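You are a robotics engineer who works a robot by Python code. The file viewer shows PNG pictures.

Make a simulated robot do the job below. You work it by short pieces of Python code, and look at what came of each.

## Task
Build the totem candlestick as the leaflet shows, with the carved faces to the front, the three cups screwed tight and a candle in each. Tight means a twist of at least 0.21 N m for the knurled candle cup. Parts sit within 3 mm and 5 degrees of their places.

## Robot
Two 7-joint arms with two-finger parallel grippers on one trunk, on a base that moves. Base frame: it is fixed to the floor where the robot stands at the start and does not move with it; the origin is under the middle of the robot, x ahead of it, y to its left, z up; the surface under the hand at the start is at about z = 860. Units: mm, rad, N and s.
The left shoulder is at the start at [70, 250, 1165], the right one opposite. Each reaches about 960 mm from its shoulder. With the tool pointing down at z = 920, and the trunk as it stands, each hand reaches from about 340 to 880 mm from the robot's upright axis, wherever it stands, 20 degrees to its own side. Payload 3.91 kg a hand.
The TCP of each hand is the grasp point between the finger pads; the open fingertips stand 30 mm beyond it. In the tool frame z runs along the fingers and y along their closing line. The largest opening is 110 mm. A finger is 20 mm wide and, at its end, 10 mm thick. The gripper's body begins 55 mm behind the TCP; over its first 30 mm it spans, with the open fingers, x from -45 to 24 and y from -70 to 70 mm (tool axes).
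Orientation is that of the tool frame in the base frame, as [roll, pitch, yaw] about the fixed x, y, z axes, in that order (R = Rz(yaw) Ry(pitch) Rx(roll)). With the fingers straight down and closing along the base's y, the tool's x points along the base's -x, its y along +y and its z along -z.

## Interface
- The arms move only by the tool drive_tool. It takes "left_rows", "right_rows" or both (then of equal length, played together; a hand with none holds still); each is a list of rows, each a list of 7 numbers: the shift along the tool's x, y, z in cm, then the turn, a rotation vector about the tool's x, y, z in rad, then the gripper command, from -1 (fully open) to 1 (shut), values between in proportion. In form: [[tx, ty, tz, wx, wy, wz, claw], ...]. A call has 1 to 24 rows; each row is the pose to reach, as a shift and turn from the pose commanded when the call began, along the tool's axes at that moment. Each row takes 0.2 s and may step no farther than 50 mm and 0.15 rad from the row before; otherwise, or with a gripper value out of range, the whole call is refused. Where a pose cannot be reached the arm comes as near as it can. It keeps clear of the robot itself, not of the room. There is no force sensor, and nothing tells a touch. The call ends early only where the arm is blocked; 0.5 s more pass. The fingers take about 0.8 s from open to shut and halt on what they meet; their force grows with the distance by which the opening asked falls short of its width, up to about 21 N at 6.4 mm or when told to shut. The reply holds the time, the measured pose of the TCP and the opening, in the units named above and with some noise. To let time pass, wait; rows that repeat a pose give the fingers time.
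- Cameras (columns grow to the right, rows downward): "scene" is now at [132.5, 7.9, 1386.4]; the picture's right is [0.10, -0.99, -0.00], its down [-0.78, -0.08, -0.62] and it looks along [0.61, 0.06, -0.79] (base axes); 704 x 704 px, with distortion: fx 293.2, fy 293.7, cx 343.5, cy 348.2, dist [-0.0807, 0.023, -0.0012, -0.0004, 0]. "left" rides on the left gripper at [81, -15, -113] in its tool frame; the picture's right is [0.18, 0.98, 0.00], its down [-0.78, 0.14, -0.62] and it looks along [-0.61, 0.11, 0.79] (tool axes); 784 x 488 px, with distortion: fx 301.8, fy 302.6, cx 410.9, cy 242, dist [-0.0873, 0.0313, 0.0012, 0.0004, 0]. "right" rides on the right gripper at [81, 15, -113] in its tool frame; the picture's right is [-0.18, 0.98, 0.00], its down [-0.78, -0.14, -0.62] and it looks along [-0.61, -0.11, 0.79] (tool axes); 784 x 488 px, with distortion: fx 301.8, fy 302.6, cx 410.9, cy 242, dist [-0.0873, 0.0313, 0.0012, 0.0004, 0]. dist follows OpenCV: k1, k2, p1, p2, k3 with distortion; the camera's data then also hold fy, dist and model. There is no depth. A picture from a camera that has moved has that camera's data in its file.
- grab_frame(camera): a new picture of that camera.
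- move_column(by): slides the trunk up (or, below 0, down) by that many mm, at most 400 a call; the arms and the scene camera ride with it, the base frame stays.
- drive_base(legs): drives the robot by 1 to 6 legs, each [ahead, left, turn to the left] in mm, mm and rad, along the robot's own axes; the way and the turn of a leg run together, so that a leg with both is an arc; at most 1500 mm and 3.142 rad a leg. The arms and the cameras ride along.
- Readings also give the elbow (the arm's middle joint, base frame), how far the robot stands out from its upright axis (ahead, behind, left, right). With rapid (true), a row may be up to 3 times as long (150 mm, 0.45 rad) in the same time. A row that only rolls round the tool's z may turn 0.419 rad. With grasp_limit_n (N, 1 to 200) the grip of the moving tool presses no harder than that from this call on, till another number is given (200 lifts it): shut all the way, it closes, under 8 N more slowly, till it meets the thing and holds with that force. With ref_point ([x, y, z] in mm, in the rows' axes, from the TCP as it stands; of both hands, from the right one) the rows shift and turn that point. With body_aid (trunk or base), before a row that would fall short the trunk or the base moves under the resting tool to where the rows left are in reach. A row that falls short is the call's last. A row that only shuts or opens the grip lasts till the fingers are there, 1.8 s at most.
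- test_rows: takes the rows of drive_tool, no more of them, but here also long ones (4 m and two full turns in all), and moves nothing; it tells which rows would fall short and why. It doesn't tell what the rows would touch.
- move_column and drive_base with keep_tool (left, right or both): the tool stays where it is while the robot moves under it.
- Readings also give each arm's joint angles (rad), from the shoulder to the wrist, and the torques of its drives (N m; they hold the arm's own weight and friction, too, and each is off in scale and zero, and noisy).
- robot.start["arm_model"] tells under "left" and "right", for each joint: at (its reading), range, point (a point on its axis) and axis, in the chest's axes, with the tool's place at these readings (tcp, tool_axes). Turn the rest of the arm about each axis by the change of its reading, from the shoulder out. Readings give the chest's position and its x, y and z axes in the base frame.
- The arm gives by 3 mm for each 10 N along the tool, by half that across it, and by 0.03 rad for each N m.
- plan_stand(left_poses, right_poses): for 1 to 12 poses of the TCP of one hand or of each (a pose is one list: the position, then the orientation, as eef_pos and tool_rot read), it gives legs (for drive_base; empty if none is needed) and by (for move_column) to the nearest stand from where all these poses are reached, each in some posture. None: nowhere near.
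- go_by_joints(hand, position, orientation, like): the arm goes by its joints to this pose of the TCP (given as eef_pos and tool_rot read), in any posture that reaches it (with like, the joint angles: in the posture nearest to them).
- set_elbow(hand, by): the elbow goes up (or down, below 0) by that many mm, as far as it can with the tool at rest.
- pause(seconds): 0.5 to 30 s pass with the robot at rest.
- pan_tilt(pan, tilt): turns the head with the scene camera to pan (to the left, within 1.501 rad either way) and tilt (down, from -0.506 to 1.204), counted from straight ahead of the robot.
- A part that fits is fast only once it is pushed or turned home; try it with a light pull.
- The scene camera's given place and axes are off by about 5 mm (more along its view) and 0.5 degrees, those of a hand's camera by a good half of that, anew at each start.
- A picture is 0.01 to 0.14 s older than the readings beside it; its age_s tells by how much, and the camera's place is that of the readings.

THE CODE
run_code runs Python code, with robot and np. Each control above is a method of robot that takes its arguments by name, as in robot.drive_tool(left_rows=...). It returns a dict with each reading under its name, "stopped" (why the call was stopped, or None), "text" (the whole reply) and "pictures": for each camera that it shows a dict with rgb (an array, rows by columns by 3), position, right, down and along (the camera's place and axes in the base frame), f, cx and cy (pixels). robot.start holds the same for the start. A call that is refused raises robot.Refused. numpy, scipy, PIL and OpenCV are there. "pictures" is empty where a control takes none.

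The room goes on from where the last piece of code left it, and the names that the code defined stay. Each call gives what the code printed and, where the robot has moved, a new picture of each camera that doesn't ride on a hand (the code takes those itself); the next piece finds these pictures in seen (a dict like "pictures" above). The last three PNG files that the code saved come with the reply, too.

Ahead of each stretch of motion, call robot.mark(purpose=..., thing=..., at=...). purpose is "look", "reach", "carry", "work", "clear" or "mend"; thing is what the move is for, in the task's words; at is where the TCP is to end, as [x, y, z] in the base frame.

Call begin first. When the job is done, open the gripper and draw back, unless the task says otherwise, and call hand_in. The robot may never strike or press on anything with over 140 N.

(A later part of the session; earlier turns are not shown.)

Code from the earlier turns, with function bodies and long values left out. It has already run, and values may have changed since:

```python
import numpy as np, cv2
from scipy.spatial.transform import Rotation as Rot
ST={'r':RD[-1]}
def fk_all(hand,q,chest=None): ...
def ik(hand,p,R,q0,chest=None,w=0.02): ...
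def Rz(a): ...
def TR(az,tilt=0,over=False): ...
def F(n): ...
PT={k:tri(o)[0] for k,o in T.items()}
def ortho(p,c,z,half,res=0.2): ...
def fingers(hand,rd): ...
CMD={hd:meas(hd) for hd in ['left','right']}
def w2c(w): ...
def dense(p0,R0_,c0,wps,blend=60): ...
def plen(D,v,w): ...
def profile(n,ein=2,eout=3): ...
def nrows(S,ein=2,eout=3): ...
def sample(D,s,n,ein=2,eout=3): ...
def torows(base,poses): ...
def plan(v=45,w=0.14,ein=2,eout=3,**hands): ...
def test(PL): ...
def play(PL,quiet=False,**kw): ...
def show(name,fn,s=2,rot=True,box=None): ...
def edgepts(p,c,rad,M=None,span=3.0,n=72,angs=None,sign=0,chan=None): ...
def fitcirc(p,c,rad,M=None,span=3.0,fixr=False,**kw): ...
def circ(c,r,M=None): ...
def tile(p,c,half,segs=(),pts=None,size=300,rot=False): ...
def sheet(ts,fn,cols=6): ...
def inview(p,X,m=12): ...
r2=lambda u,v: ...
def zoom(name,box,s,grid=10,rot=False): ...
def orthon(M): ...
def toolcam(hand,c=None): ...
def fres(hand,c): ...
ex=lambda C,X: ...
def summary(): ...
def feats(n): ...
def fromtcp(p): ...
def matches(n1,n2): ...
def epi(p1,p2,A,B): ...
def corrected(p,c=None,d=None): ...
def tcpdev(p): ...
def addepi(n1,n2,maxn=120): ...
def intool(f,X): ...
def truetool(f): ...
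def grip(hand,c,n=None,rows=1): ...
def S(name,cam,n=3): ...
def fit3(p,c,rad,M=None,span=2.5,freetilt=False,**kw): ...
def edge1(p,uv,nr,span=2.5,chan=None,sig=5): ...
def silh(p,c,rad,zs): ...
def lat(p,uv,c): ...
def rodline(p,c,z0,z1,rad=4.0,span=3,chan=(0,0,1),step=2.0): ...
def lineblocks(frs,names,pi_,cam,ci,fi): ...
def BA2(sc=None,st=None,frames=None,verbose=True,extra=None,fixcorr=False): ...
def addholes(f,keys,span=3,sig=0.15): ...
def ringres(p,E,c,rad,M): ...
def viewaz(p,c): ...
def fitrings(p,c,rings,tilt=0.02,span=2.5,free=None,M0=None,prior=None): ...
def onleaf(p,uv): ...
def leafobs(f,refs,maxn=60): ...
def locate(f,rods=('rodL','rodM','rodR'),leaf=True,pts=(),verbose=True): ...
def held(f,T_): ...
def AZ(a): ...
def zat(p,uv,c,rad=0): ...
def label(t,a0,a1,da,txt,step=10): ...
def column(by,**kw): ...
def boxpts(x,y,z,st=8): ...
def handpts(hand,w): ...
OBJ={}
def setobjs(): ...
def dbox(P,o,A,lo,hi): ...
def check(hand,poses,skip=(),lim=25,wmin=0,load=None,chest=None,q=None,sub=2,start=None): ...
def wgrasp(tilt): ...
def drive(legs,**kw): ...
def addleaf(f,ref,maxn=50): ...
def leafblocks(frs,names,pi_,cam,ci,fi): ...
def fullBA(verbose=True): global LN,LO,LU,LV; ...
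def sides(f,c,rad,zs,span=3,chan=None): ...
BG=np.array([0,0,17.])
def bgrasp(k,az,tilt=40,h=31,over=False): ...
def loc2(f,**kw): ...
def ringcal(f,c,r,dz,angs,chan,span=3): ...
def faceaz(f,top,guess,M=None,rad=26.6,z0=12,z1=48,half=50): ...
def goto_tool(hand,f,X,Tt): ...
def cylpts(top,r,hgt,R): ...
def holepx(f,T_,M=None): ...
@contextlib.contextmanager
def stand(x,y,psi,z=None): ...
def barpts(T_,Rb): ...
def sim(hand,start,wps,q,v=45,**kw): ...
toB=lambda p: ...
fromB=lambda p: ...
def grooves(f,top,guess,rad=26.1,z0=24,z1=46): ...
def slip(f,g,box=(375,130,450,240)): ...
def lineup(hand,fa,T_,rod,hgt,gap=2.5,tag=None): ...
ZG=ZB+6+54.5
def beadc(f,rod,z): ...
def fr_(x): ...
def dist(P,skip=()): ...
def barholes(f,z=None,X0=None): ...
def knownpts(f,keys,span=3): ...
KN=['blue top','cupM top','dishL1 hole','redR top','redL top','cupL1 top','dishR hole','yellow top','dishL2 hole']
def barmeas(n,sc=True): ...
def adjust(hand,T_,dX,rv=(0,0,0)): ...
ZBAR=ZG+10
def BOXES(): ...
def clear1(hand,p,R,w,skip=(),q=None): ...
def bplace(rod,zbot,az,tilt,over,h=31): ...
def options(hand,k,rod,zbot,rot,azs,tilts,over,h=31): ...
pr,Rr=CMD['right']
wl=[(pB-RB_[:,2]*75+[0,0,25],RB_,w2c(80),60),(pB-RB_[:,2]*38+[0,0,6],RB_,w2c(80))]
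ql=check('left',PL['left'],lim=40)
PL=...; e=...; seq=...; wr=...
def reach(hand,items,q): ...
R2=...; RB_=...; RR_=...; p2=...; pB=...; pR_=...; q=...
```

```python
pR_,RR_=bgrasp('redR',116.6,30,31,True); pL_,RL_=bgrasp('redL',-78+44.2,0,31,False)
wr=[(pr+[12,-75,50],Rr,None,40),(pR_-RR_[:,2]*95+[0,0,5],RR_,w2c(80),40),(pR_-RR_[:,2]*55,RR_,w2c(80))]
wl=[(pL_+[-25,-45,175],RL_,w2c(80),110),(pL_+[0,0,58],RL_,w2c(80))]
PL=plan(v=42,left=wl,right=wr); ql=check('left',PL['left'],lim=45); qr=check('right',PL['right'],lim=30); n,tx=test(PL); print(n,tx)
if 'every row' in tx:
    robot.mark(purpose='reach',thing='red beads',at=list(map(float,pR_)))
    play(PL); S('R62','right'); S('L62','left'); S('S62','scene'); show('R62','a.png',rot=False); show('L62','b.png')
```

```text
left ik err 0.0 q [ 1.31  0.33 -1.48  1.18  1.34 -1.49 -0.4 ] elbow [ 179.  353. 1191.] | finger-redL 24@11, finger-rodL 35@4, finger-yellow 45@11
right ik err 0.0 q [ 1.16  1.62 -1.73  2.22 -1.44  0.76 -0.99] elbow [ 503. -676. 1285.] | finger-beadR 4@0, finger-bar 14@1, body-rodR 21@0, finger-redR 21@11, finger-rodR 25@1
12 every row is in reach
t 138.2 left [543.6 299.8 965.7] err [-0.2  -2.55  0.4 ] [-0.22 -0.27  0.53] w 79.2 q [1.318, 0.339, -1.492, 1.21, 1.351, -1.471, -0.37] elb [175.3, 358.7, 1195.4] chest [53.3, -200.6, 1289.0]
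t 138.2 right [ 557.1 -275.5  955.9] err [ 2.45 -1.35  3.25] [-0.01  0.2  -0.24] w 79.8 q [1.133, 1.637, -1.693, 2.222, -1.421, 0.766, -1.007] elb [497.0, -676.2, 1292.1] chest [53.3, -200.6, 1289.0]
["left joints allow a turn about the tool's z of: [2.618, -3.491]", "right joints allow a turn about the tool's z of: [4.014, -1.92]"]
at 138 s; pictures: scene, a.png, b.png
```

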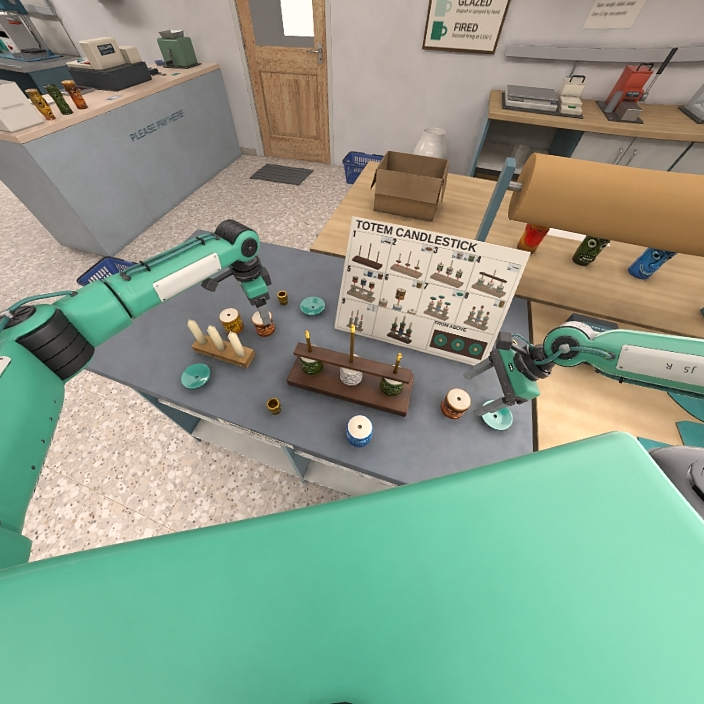

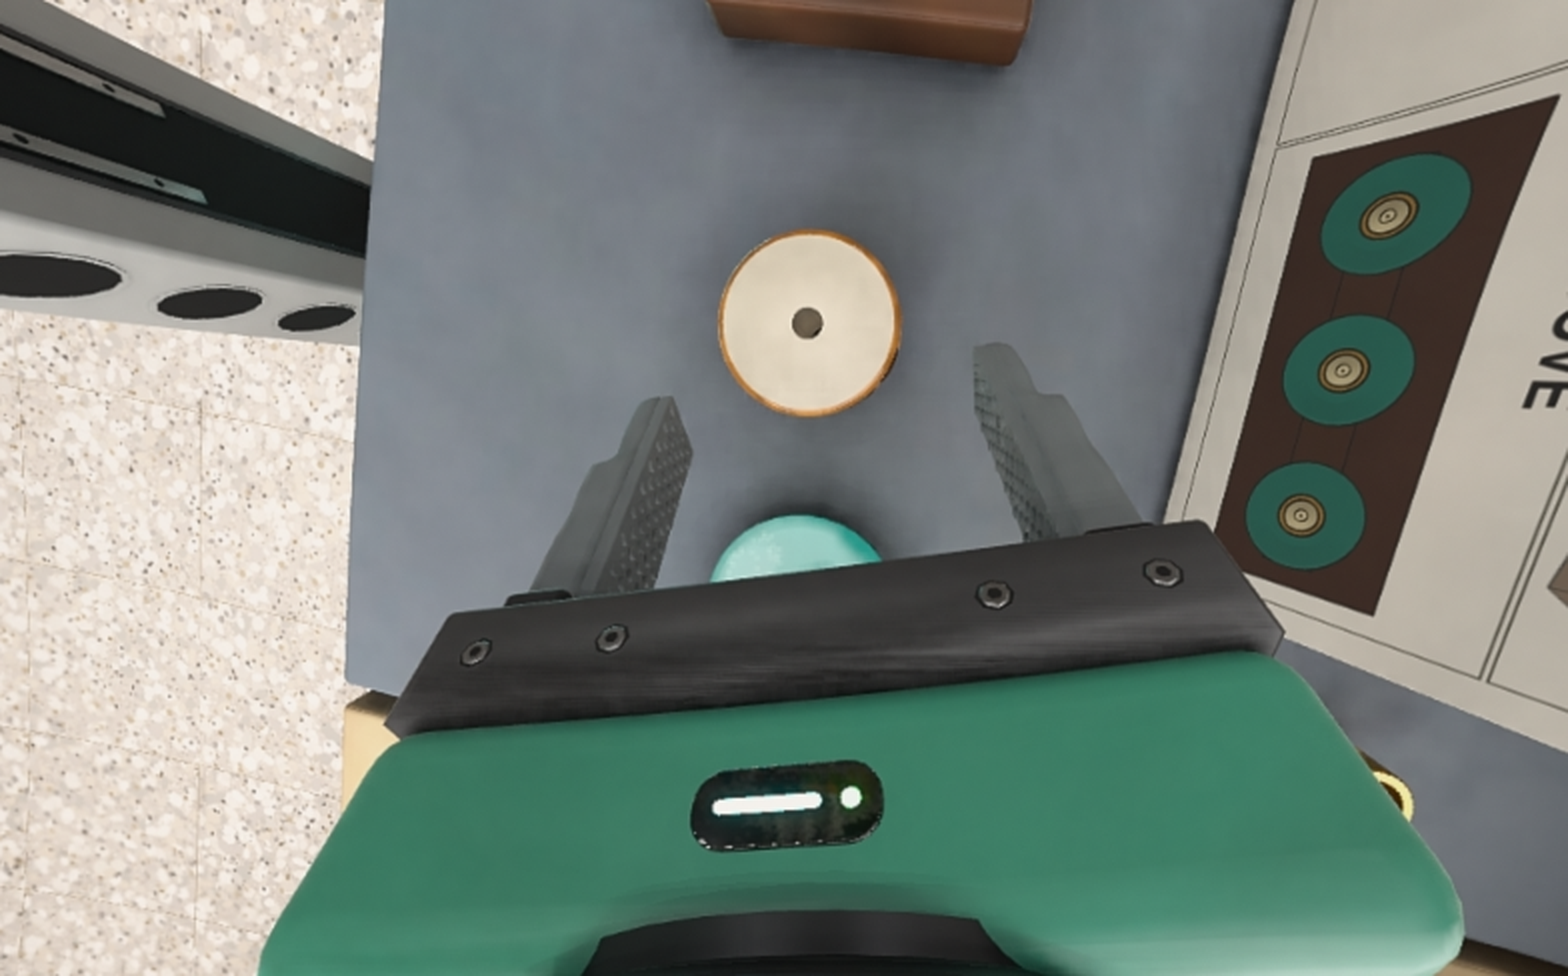

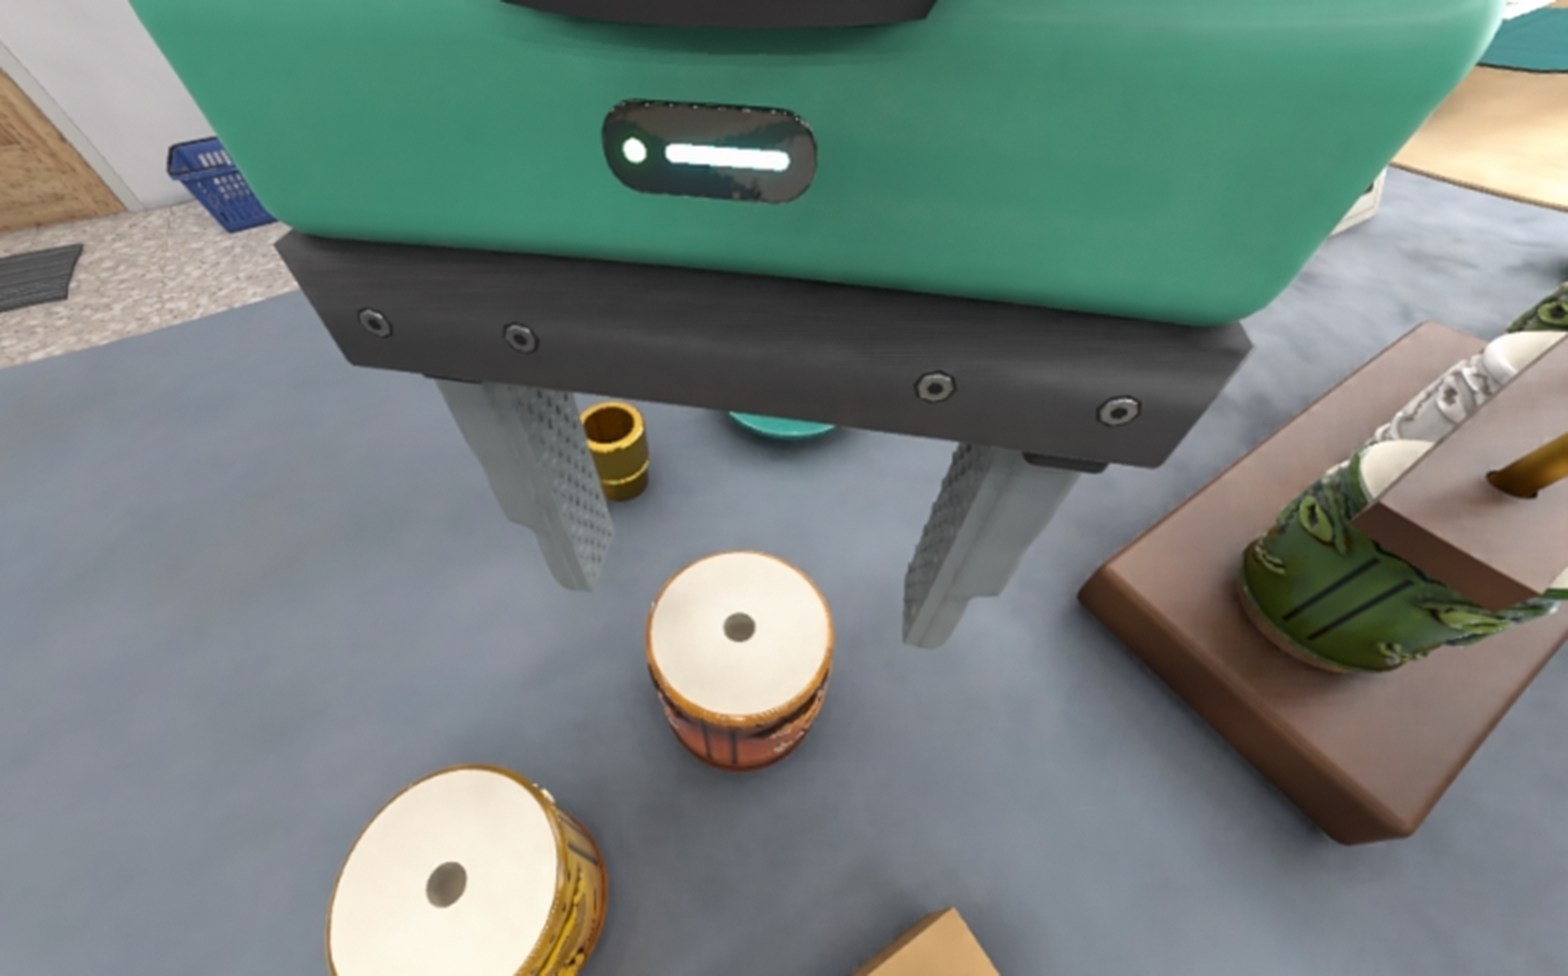

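```python
robot.mark(purpose='reach',thing='red beads',at=list(map(float,pR_)))
r=drive([[0,0,-0.45]],keep_tool='both'); print(r['text'][-900:])
S('R63','right'); S('L63','left'); S('S63','scene'); show('R63','a.png',rot=False); show('L63','b.png')
```

```text
None [48.8, -199.3, 0.662] [47.0, -195.2, 0.214] [51.7, -200.8, 1290.0] 12.204403981019665 [645.0, 290.0, 661.0, 642.0]
left [542.9 302.2 965.5] [-0.9  -0.15  0.2 ] [-0.08 -0.29  0.25]
right [ 557.6 -273.7  956.2] [2.95 0.45 3.55] [-0.15 -0.04 -0.16]
time: 142.5
left_eef_pos: [542.9, 302.2, 965.5]
left_tool_rot: [3.14, 0.005, 2.556]
left_gripper_width: 79.2
left_joint angles: [1.229, 1.042, -1.45, 1.667, 1.379, -1.403, -0.168]
left_joint torques: [19.42, 5.63, 9.24, 0.13, 0.04, -0.06, -0.14]
left_elbow: [195.1, 430.1, 1220.6]
right_eef_pos: [557.6, -273.7, 956.2]
right_tool_rot: [-3.141, -0.521, 2.032]
right_gripper_width: 79.8
right_joint angles: [1.276, 0.967, -1.669, 1.957, -1.429, 0.983, -0.967]
right_joint torques: [18.21, 2.76, 8.56, 2.78, 0.43, -0.55, -0.01]
right_elbow: [465.9, -692.2, 1221.2]
trunk travel left (down, up): [-727.0, 213.0]
robot x, y, heading: [47.0, -195.2, 0.214]
stands out: [645.0, 290.0, 661.0, 642.0]
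chest position: [51.7, -200.8, 1290.0]
chest axes: [[0.9774, 0.2114, -0.0036], [-0.2114, 0.9774, -0.0003], [0.0035, 0.0011, 1.0]]
head pan, tilt: [-0.199, 0.949]
at 142 s; pictures: scene, a.png, b.png
```

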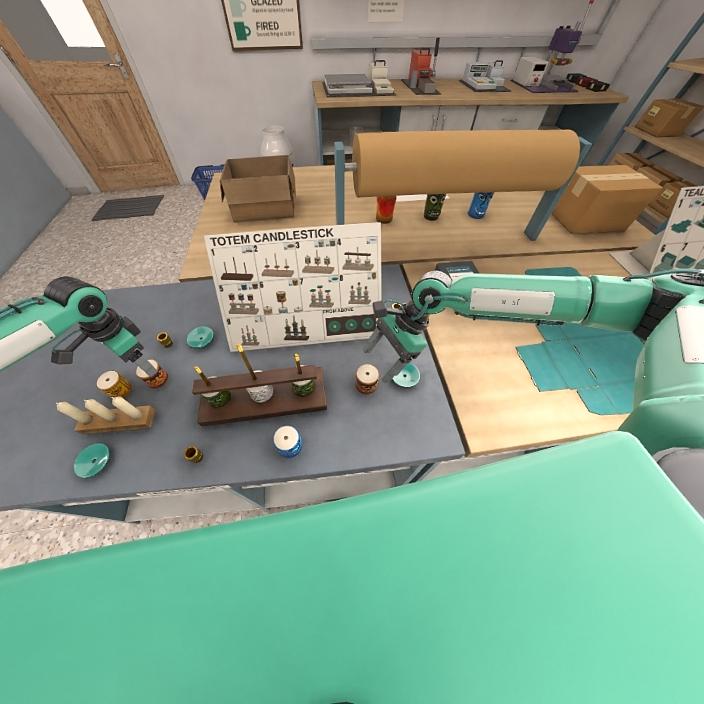

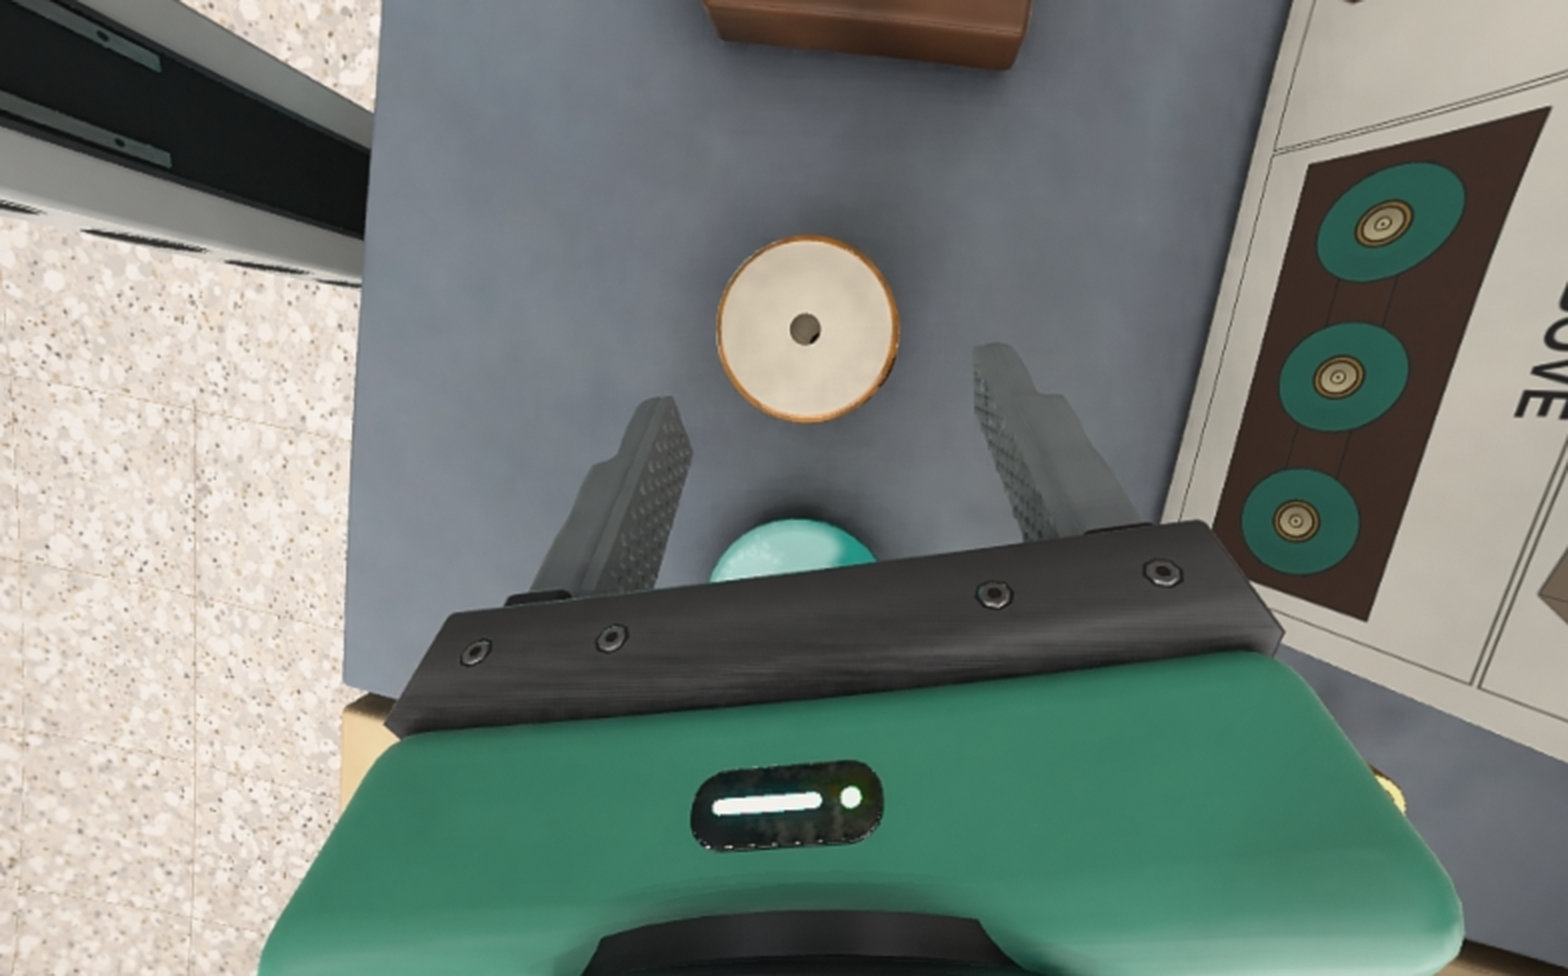

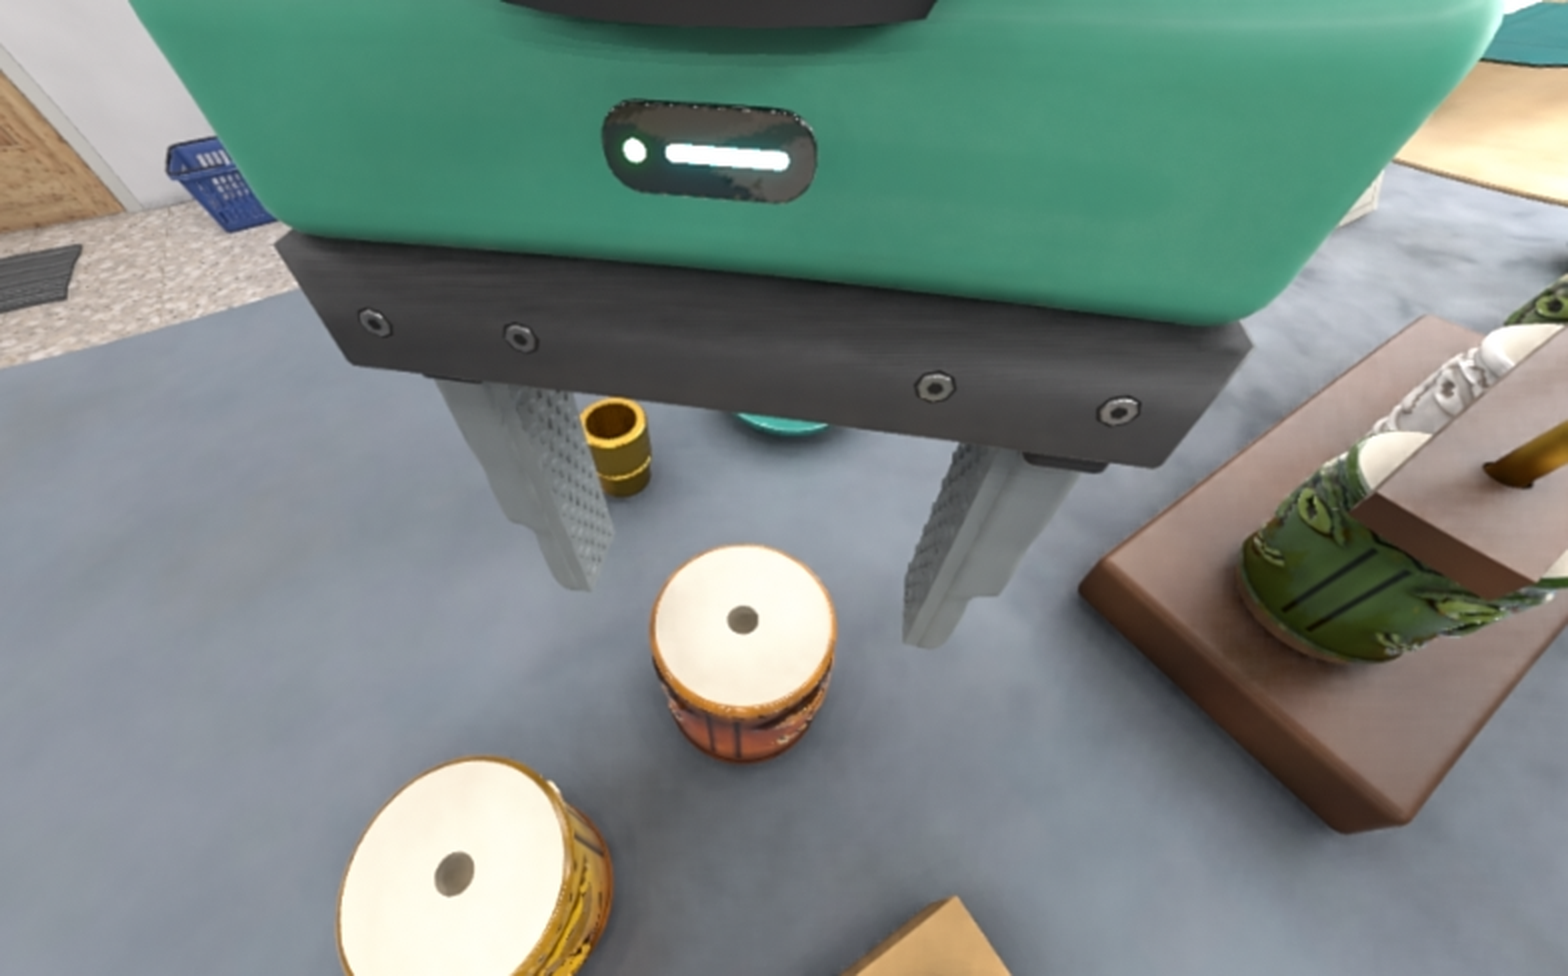

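```python
ZTOP=913.9
def beadtop(f,X0,fixz=True):
    p=F(f); o=fitcirc(p,X0,25.56,span=5,n=90,chan=(0,-.3,-.7)); h_=fitcirc(p,o['c'],4.5,span=2,n=36,chan=(0.3,0.5,0.2))
    print(f,'disc',o['c'],round(o['r'],2),o['n'],round(o['rms'],2),'hole',h_['c']-o['c'],round(h_['r'],2))
    c=np.array(p['position']); return o['c'],c+(o['c']-c)*25.56/o['r']
locate('R63',rods=())
XR,XR2=beadtop('R63',PT['redR top']); XL,XL2=beadtop('L63',PT['redL top']); XY,XY2=beadtop('L63',PT['yellow top']); print(XR2,XL2,XY2,PT['redR top'],PT['redL top'],PT['yellow top'])
print('redL grooves',grooves('L63',XL,143.5),grooves('L62',beadtop('L62',PT['redL top'])[0],143.5))
locate('L61',verbose=False); print('redL face',faceaz('L61',PT['redL top'],233.5), 'green L',grooves('L63',np.r_[PT['rodL top'][:2],ZG],99.3))
for hd,f in (('right','R63'),('left','L63')):
    t,Rt=truetool(f); print(hd,t-CMD[hd][0],np.degrees(Rot.from_matrix(Rt@CMD[hd][1].T).as_rotvec()))
```

```text
R63 leaf 69 0.14 {} vs tcp [-0.01 -0.03  0.04] [ 0.6   0.05 -0.7 ] sd [0.18 0.16 0.14]
R63 disc [ 538.57 -241.99  913.89] 25.56 84 0.19 hole [-0.19  0.09  0.  ] 4.61
L63 disc [544.14 303.53 913.95] 25.5 87 0.16 hole [0.05 0.04 0.  ] 4.52
L63 disc [509.96 391.11 913.9 ] 25.45 68 0.14 hole [0.02 0.04 0.  ] 4.57
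[ 538.58 -241.99  913.92] [544.32 303.46 913.57] [510.13 391.36 913.18] [ 538.53 -241.96  913.89] [543.8  302.35 913.95] [509.4  390.21 913.9 ]
L62 disc [543.06 303.   913.95] 25.51 86 0.17 hole [0.13 0.05 0.  ] 4.55
redL grooves (np.float64(143.7), -0.41) (np.float64(143.8), -0.4)
redL face (np.float64(233.6), np.float64(0.79)) green L (np.float64(98.9), -0.74)
right [3.64 0.48 2.85] [-0.15 -0.07 -0.11]
left [-0.9  -0.33  0.06] [-0.08 -0.28  0.26]
at 142 s; pictures: none, as the robot has not moved
```

```python
def btarget(R,h=31): return BG+R.T@[0,0,54.5-h]
gR=goto_tool('right','R63',XR,btarget(RR_)); gL=goto_tool('left','L63',XL,btarget(RL_)); print(gR-pR_,gL-pL_)
PL=plan(v=20,ein=1,eout=2,left=[(gL,RL_,w2c(72))],right=[(gR,RR_,w2c(72))]); check('left',PL['left'],lim=22); check('right',PL['right'],lim=22)
play(PL)
play({'left':[(gL,RL_,1.0)],'right':[(gR,RR_,1.0)]},grasp_limit_n=200)
S('R64','right'); S('L64','left'); show('R64','a.png',rot=False); show('L64','b.png')
locate('R64',rods=())
XR,XR2=beadtop('R64',PT['redR top']); XL,XL2=beadtop('L64',PT['redL top']); print(XR2,XL2)
print(intool('R64',XR),intool('R64',XR2),btarget(RR_)); print(intool('L64',XL),intool('L64',XL2),btarget(RL_))
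print('redL grooves',grooves('L64',XL,143.5))
```

```text
[-3.71 -0.44 -2.65] [0.99 1.57 0.08]
left ik err 0.0 q [ 1.16  0.99 -1.48  1.57  1.34 -1.31 -0.21] elbow [ 207.  419. 1197.] | finger-redL 6@4, finger-table 18@4
right ik err 0.0 q [ 1.2   0.88 -1.71  1.91 -1.52  0.89 -0.93] elbow [ 476. -668. 1189.] | finger-redR 4@4, finger-table 12@4
t 144.5 left [543.1 303.2 908.4] err [-1.69 -0.72  1.02] [-0.1  -0.21  0.42] w 72.4 q [1.143, 1.002, -1.47, 1.593, 1.33, -1.312, -0.185] elb [202.1, 421.8, 1195.7] chest [51.6, -200.9, 1290.0]
t 144.5 right [ 541.5 -250.9  906.5] err [ 2.88 -0.9   4.12] [-0.29  0.11  0.01] w 72.9 q [1.194, 0.892, -1.702, 1.92, -1.524, 0.904, -0.925] elb [476.2, -671.4, 1190.4] chest [51.6, -200.9, 1290.0]
["left joints allow a turn about the tool's z of: [2.793, -3.142]", "right joints allow a turn about the tool's z of: [3.84, -1.92]"]
t 145.8 left [543.5 303.5 908.1] err [-1.29 -0.42  0.72] [-0.14 -0.04  0.42] w 54.6 q [1.143, 1.002, -1.468, 1.592, 1.332, -1.312, -0.188] elb [202.8, 423.3, 1197.1] chest [51.8, -200.8, 1290.0]
t 145.8 right [ 541.3 -251.1  904.3] err [ 2.68 -1.1   1.92] [-0.35 -0.14  0.01] w 54.4 q [1.194, 0.894, -1.703, 1.922, -1.531, 0.904, -0.922] elb [473.0, -674.0, 1192.0] chest [51.8, -200.8, 1290.0]
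["left joints allow a turn about the tool's z of: [2.793, -3.142]", "right joints allow a turn about the tool's z of: [3.84, -1.92]"]
R64 leaf 39 0.55 {} vs tcp [ 0.07  0.01 -0.01] [ 1.36 -0.31  0.22] sd [0.22 0.17 0.21]
R64 disc [ 538.43 -242.46  913.89] 25.48 77 0.26 hole [-0.14  0.06  0.  ] 4.59
L64 disc [543.6  303.33 913.95] 25.49 80 0.23 hole [-0.   -0.03  0.  ] 4.58
[ 538.4  -242.5   913.49] [543.79 303.25 913.68]
[13.11  0.18 -3.34] [12.9   0.14 -3.  ] [11.75  0.   -3.35]
[-0.09  0.04 -6.05] [-0.3   0.07 -5.77] [ 0.   0.  -6.5]
redL grooves (np.float64(143.9), -0.63)
at 146 s; pictures: scene, a.png, b.png
```

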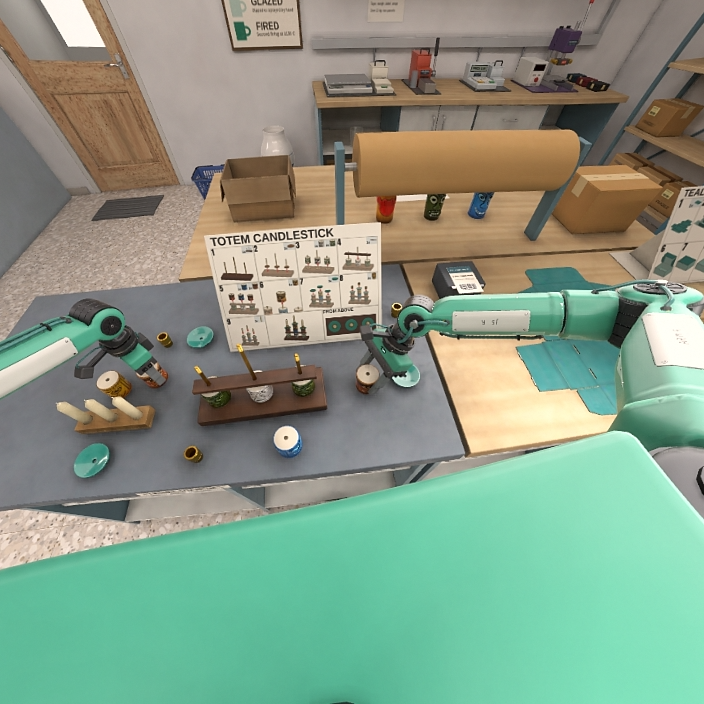

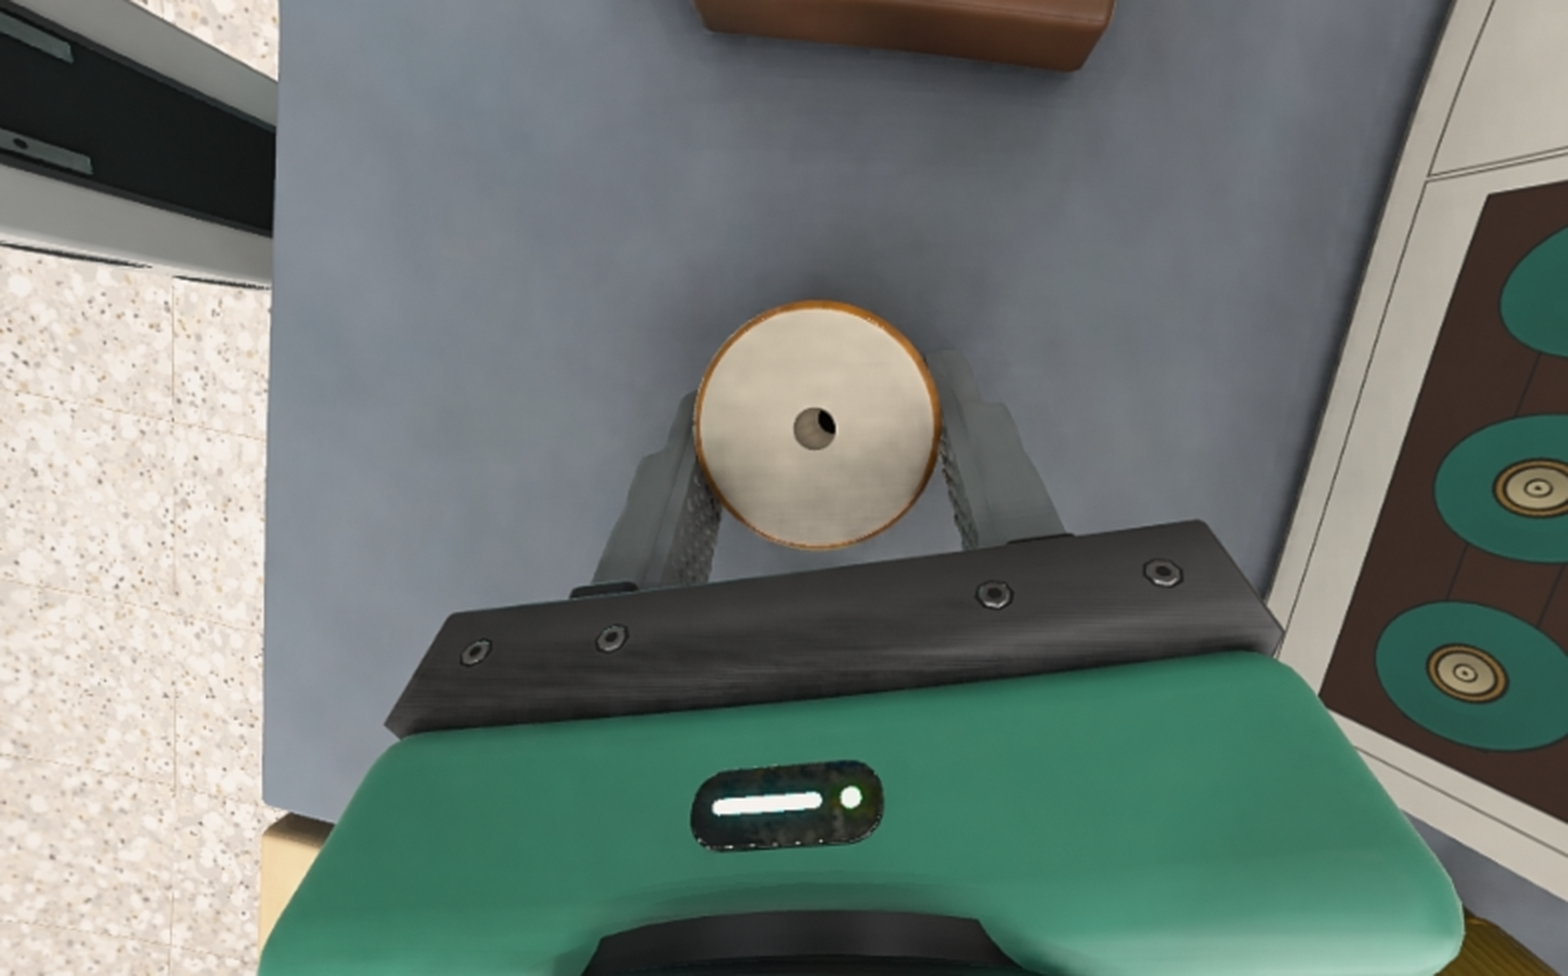

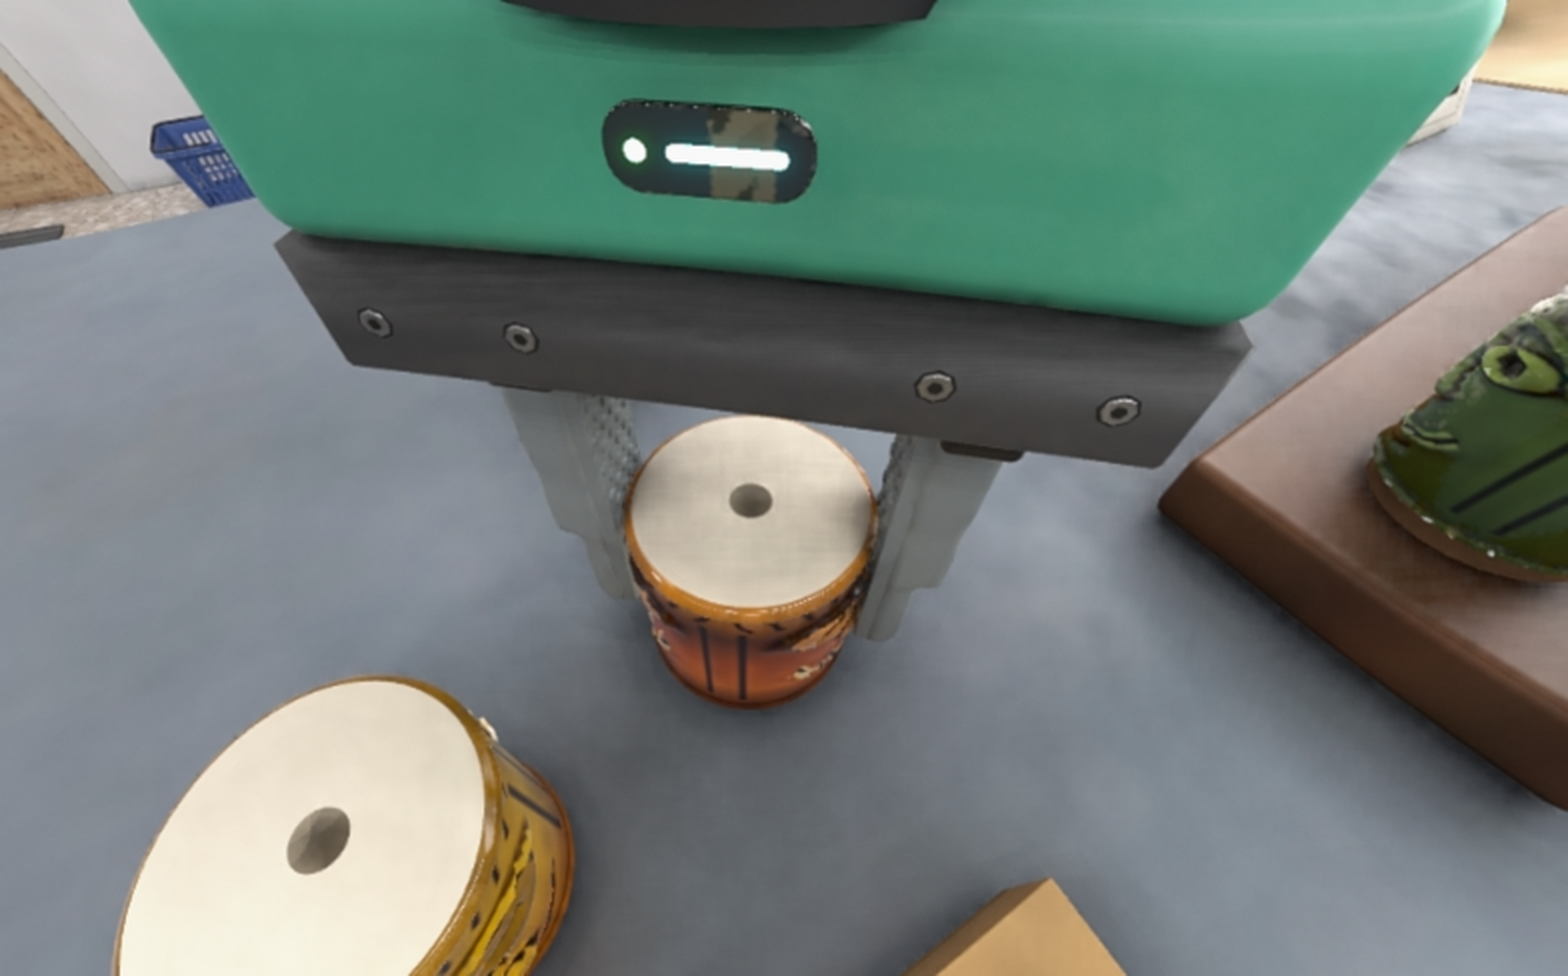

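```python
HB={}
def inhand(hand,f,X):
    t,Rt=truetool(f); HB[hand]=dict(T=intool(f,X),ax=Rt.T@[0,0,1],f=f,Rt=Rt,Rc=CMD[hand][1].copy()); return HB[hand]
inhand('right','R64',(XR+XR2)/2); inhand('left','L64',XL*0.7+XL2*0.3)
def hoverpose(hand,rod,rot,gap,hgt=54.5):
    H=HB[hand]; R2=Rz(rot)@H['Rc']; t,_=truetool(H['f']); bias=t-CMD[hand][0]
    return PT[rod+' top']+[0,0,hgt+gap]-Rz(rot)@H['Rt']@H['T']-bias,R2
hR,RhR=hoverpose('right','rodR',-17.3,15); hL,RhL=hoverpose('left','rodL',-44.5,15)
wr=[(gR+[-3,10,hR[2]-gR[2]+12],None,None,110),(hR+[3,-20,12],RhR,None,20),(hR,RhR)]
wl=[(gL+[-5,-10,hL[2]-gL[2]+15],None,None,120),(hL+[5,20,12],RhL,None,20),(hL,RhL)]
PL=plan(v=40,left=wl,right=wr)
check('left',PL['left'],lim=35,load=cylpts(HB['left']['T'],28,54.5,HB['left']['Rt']),skip=('redL','table')); check('right',PL['right'],lim=35,load=cylpts(HB['right']['T'],28,54.5,HB['right']['Rt']),skip=('redR','table')); n,tx=test(PL); print(n,tx)
```

```text
left ik err 0.0 q [ 1.4   0.88 -1.39  2.09  1.5  -1.66 -0.38] elbow [ 260.  403. 1247.] | load-rodL 24@11, finger-rodL 33@12
right ik err 0.0 q [ 1.5   0.59 -1.6   2.06 -1.63  1.02 -0.06] elbow [ 547. -561. 1264.] | load-rodR 23@11, finger-rodR 28@12
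13 every row is in reach
at 146 s; pictures: scene
```

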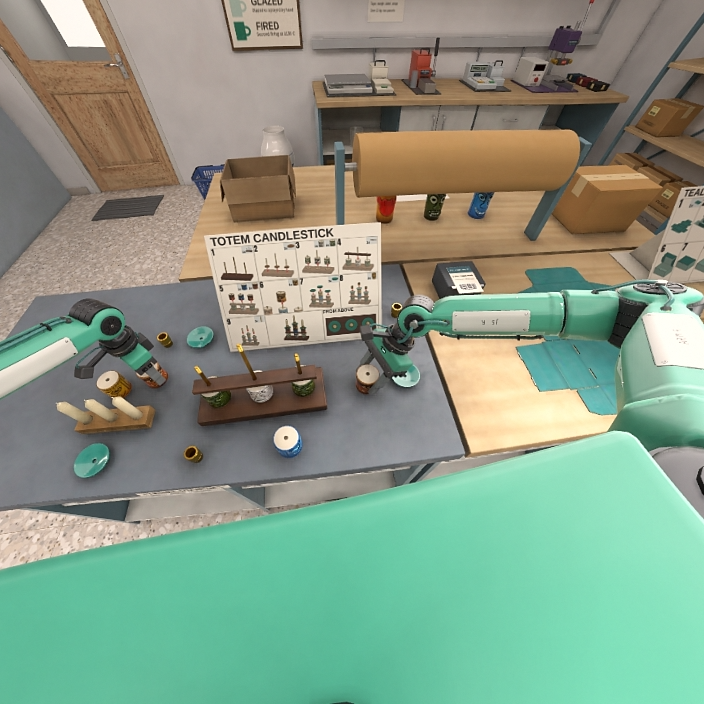

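```python
robot.mark(purpose='carry',thing='red beads',at=list(map(float,hR-[0,0,84.7])))
play(PL); del OBJ['redL'],OBJ['redR']
KN=[k for k in KN if k not in('redR top','redL top')]
S('R65','right'); S('L65','left'); S('S65','scene'); show('R65','a.png',rot=False); show('L65','b.png')
def beadoff(hand,f,rod,rods=None,hgt=54.5,fit=True):
    H=HB[hand]; locate(f,rods=[k for k in('rodL','rodM','rodR') if k!=rod] if rods is None else rods,pts=knownpts(f,KN)); t,Rt=truetool(f); X=t+Rt@H['T']; ax=Rt@H['ax']
    if fit:
        o=fitcirc(F(f),X,25.56,span=2,n=90,chan=(0,-.3,-.7)); print('   disc shift',(o['c']-X).round(2),round(o['r'],2),o['n'])
    off=X-ax*hgt-PT[rod+' top']; print(hand,'bottom offset',off,'lean',np.degrees(ax[:2]),'turn',np.degrees(Rot.from_matrix(Rt@H['Rt'].T).as_rotvec())[2].round(2)); return off,ax
oR=beadoff('right','R65','rodR'); oL=beadoff('left','L65','rodL')
```

```text
t 148.9 left [ 480.2  107.2 1090.3] err [-0.96 -0.93  0.14] [-0.36  0.02  0.4 ] w 54.6 q [1.384, 0.888, -1.382, 2.117, 1.491, -1.662, -0.361] elb [259.7, 407.4, 1248.0] chest [53.1, -199.5, 1293.1]
t 148.9 right [ 513.1  -98.  1087.8] err [ 3.11 -0.1   2.4 ] [-0.2  -0.06  0.15] w 54.4 q [1.506, 0.599, -1.609, 2.073, -1.635, 1.009, -0.051] elb [547.2, -563.1, 1270.0] chest [53.1, -199.5, 1293.1]
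["left joints allow a turn about the tool's z of: [2.618, -3.316]", "right joints allow a turn about the tool's z of: [2.967, -2.793]"]
blue top [-0.89 -0.06] | 
R65 leaf 168 0.09 {} vs tcp [ 0.04 -0.04 -0.13] [ 0.26 -0.71 -0.51] sd [0.23 0.21 0.12]
   disc shift [-0.01  0.16  0.  ] 25.43 71
right bottom offset [-0.54  0.66 14.77] lean [-0.06 -0.15] turn -17.28
blue top [ 0.06 -0.35] | cupM top [-0.44 -0.49] | dishL1 hole [-0.16 -1.48] | 
L65 leaf 28 0.06 {} vs tcp [-0.   -0.05 -0.14] [ 0.31 -0.71  0.2 ] sd [0.32 0.22 0.19]
   disc shift [-0.02 -0.17  0.  ] 25.68 73
left bottom offset [ 0.64 -1.33 14.85] lean [-0.11  0.23] turn -44.65
at 149 s; pictures: scene, a.png, b.png
```

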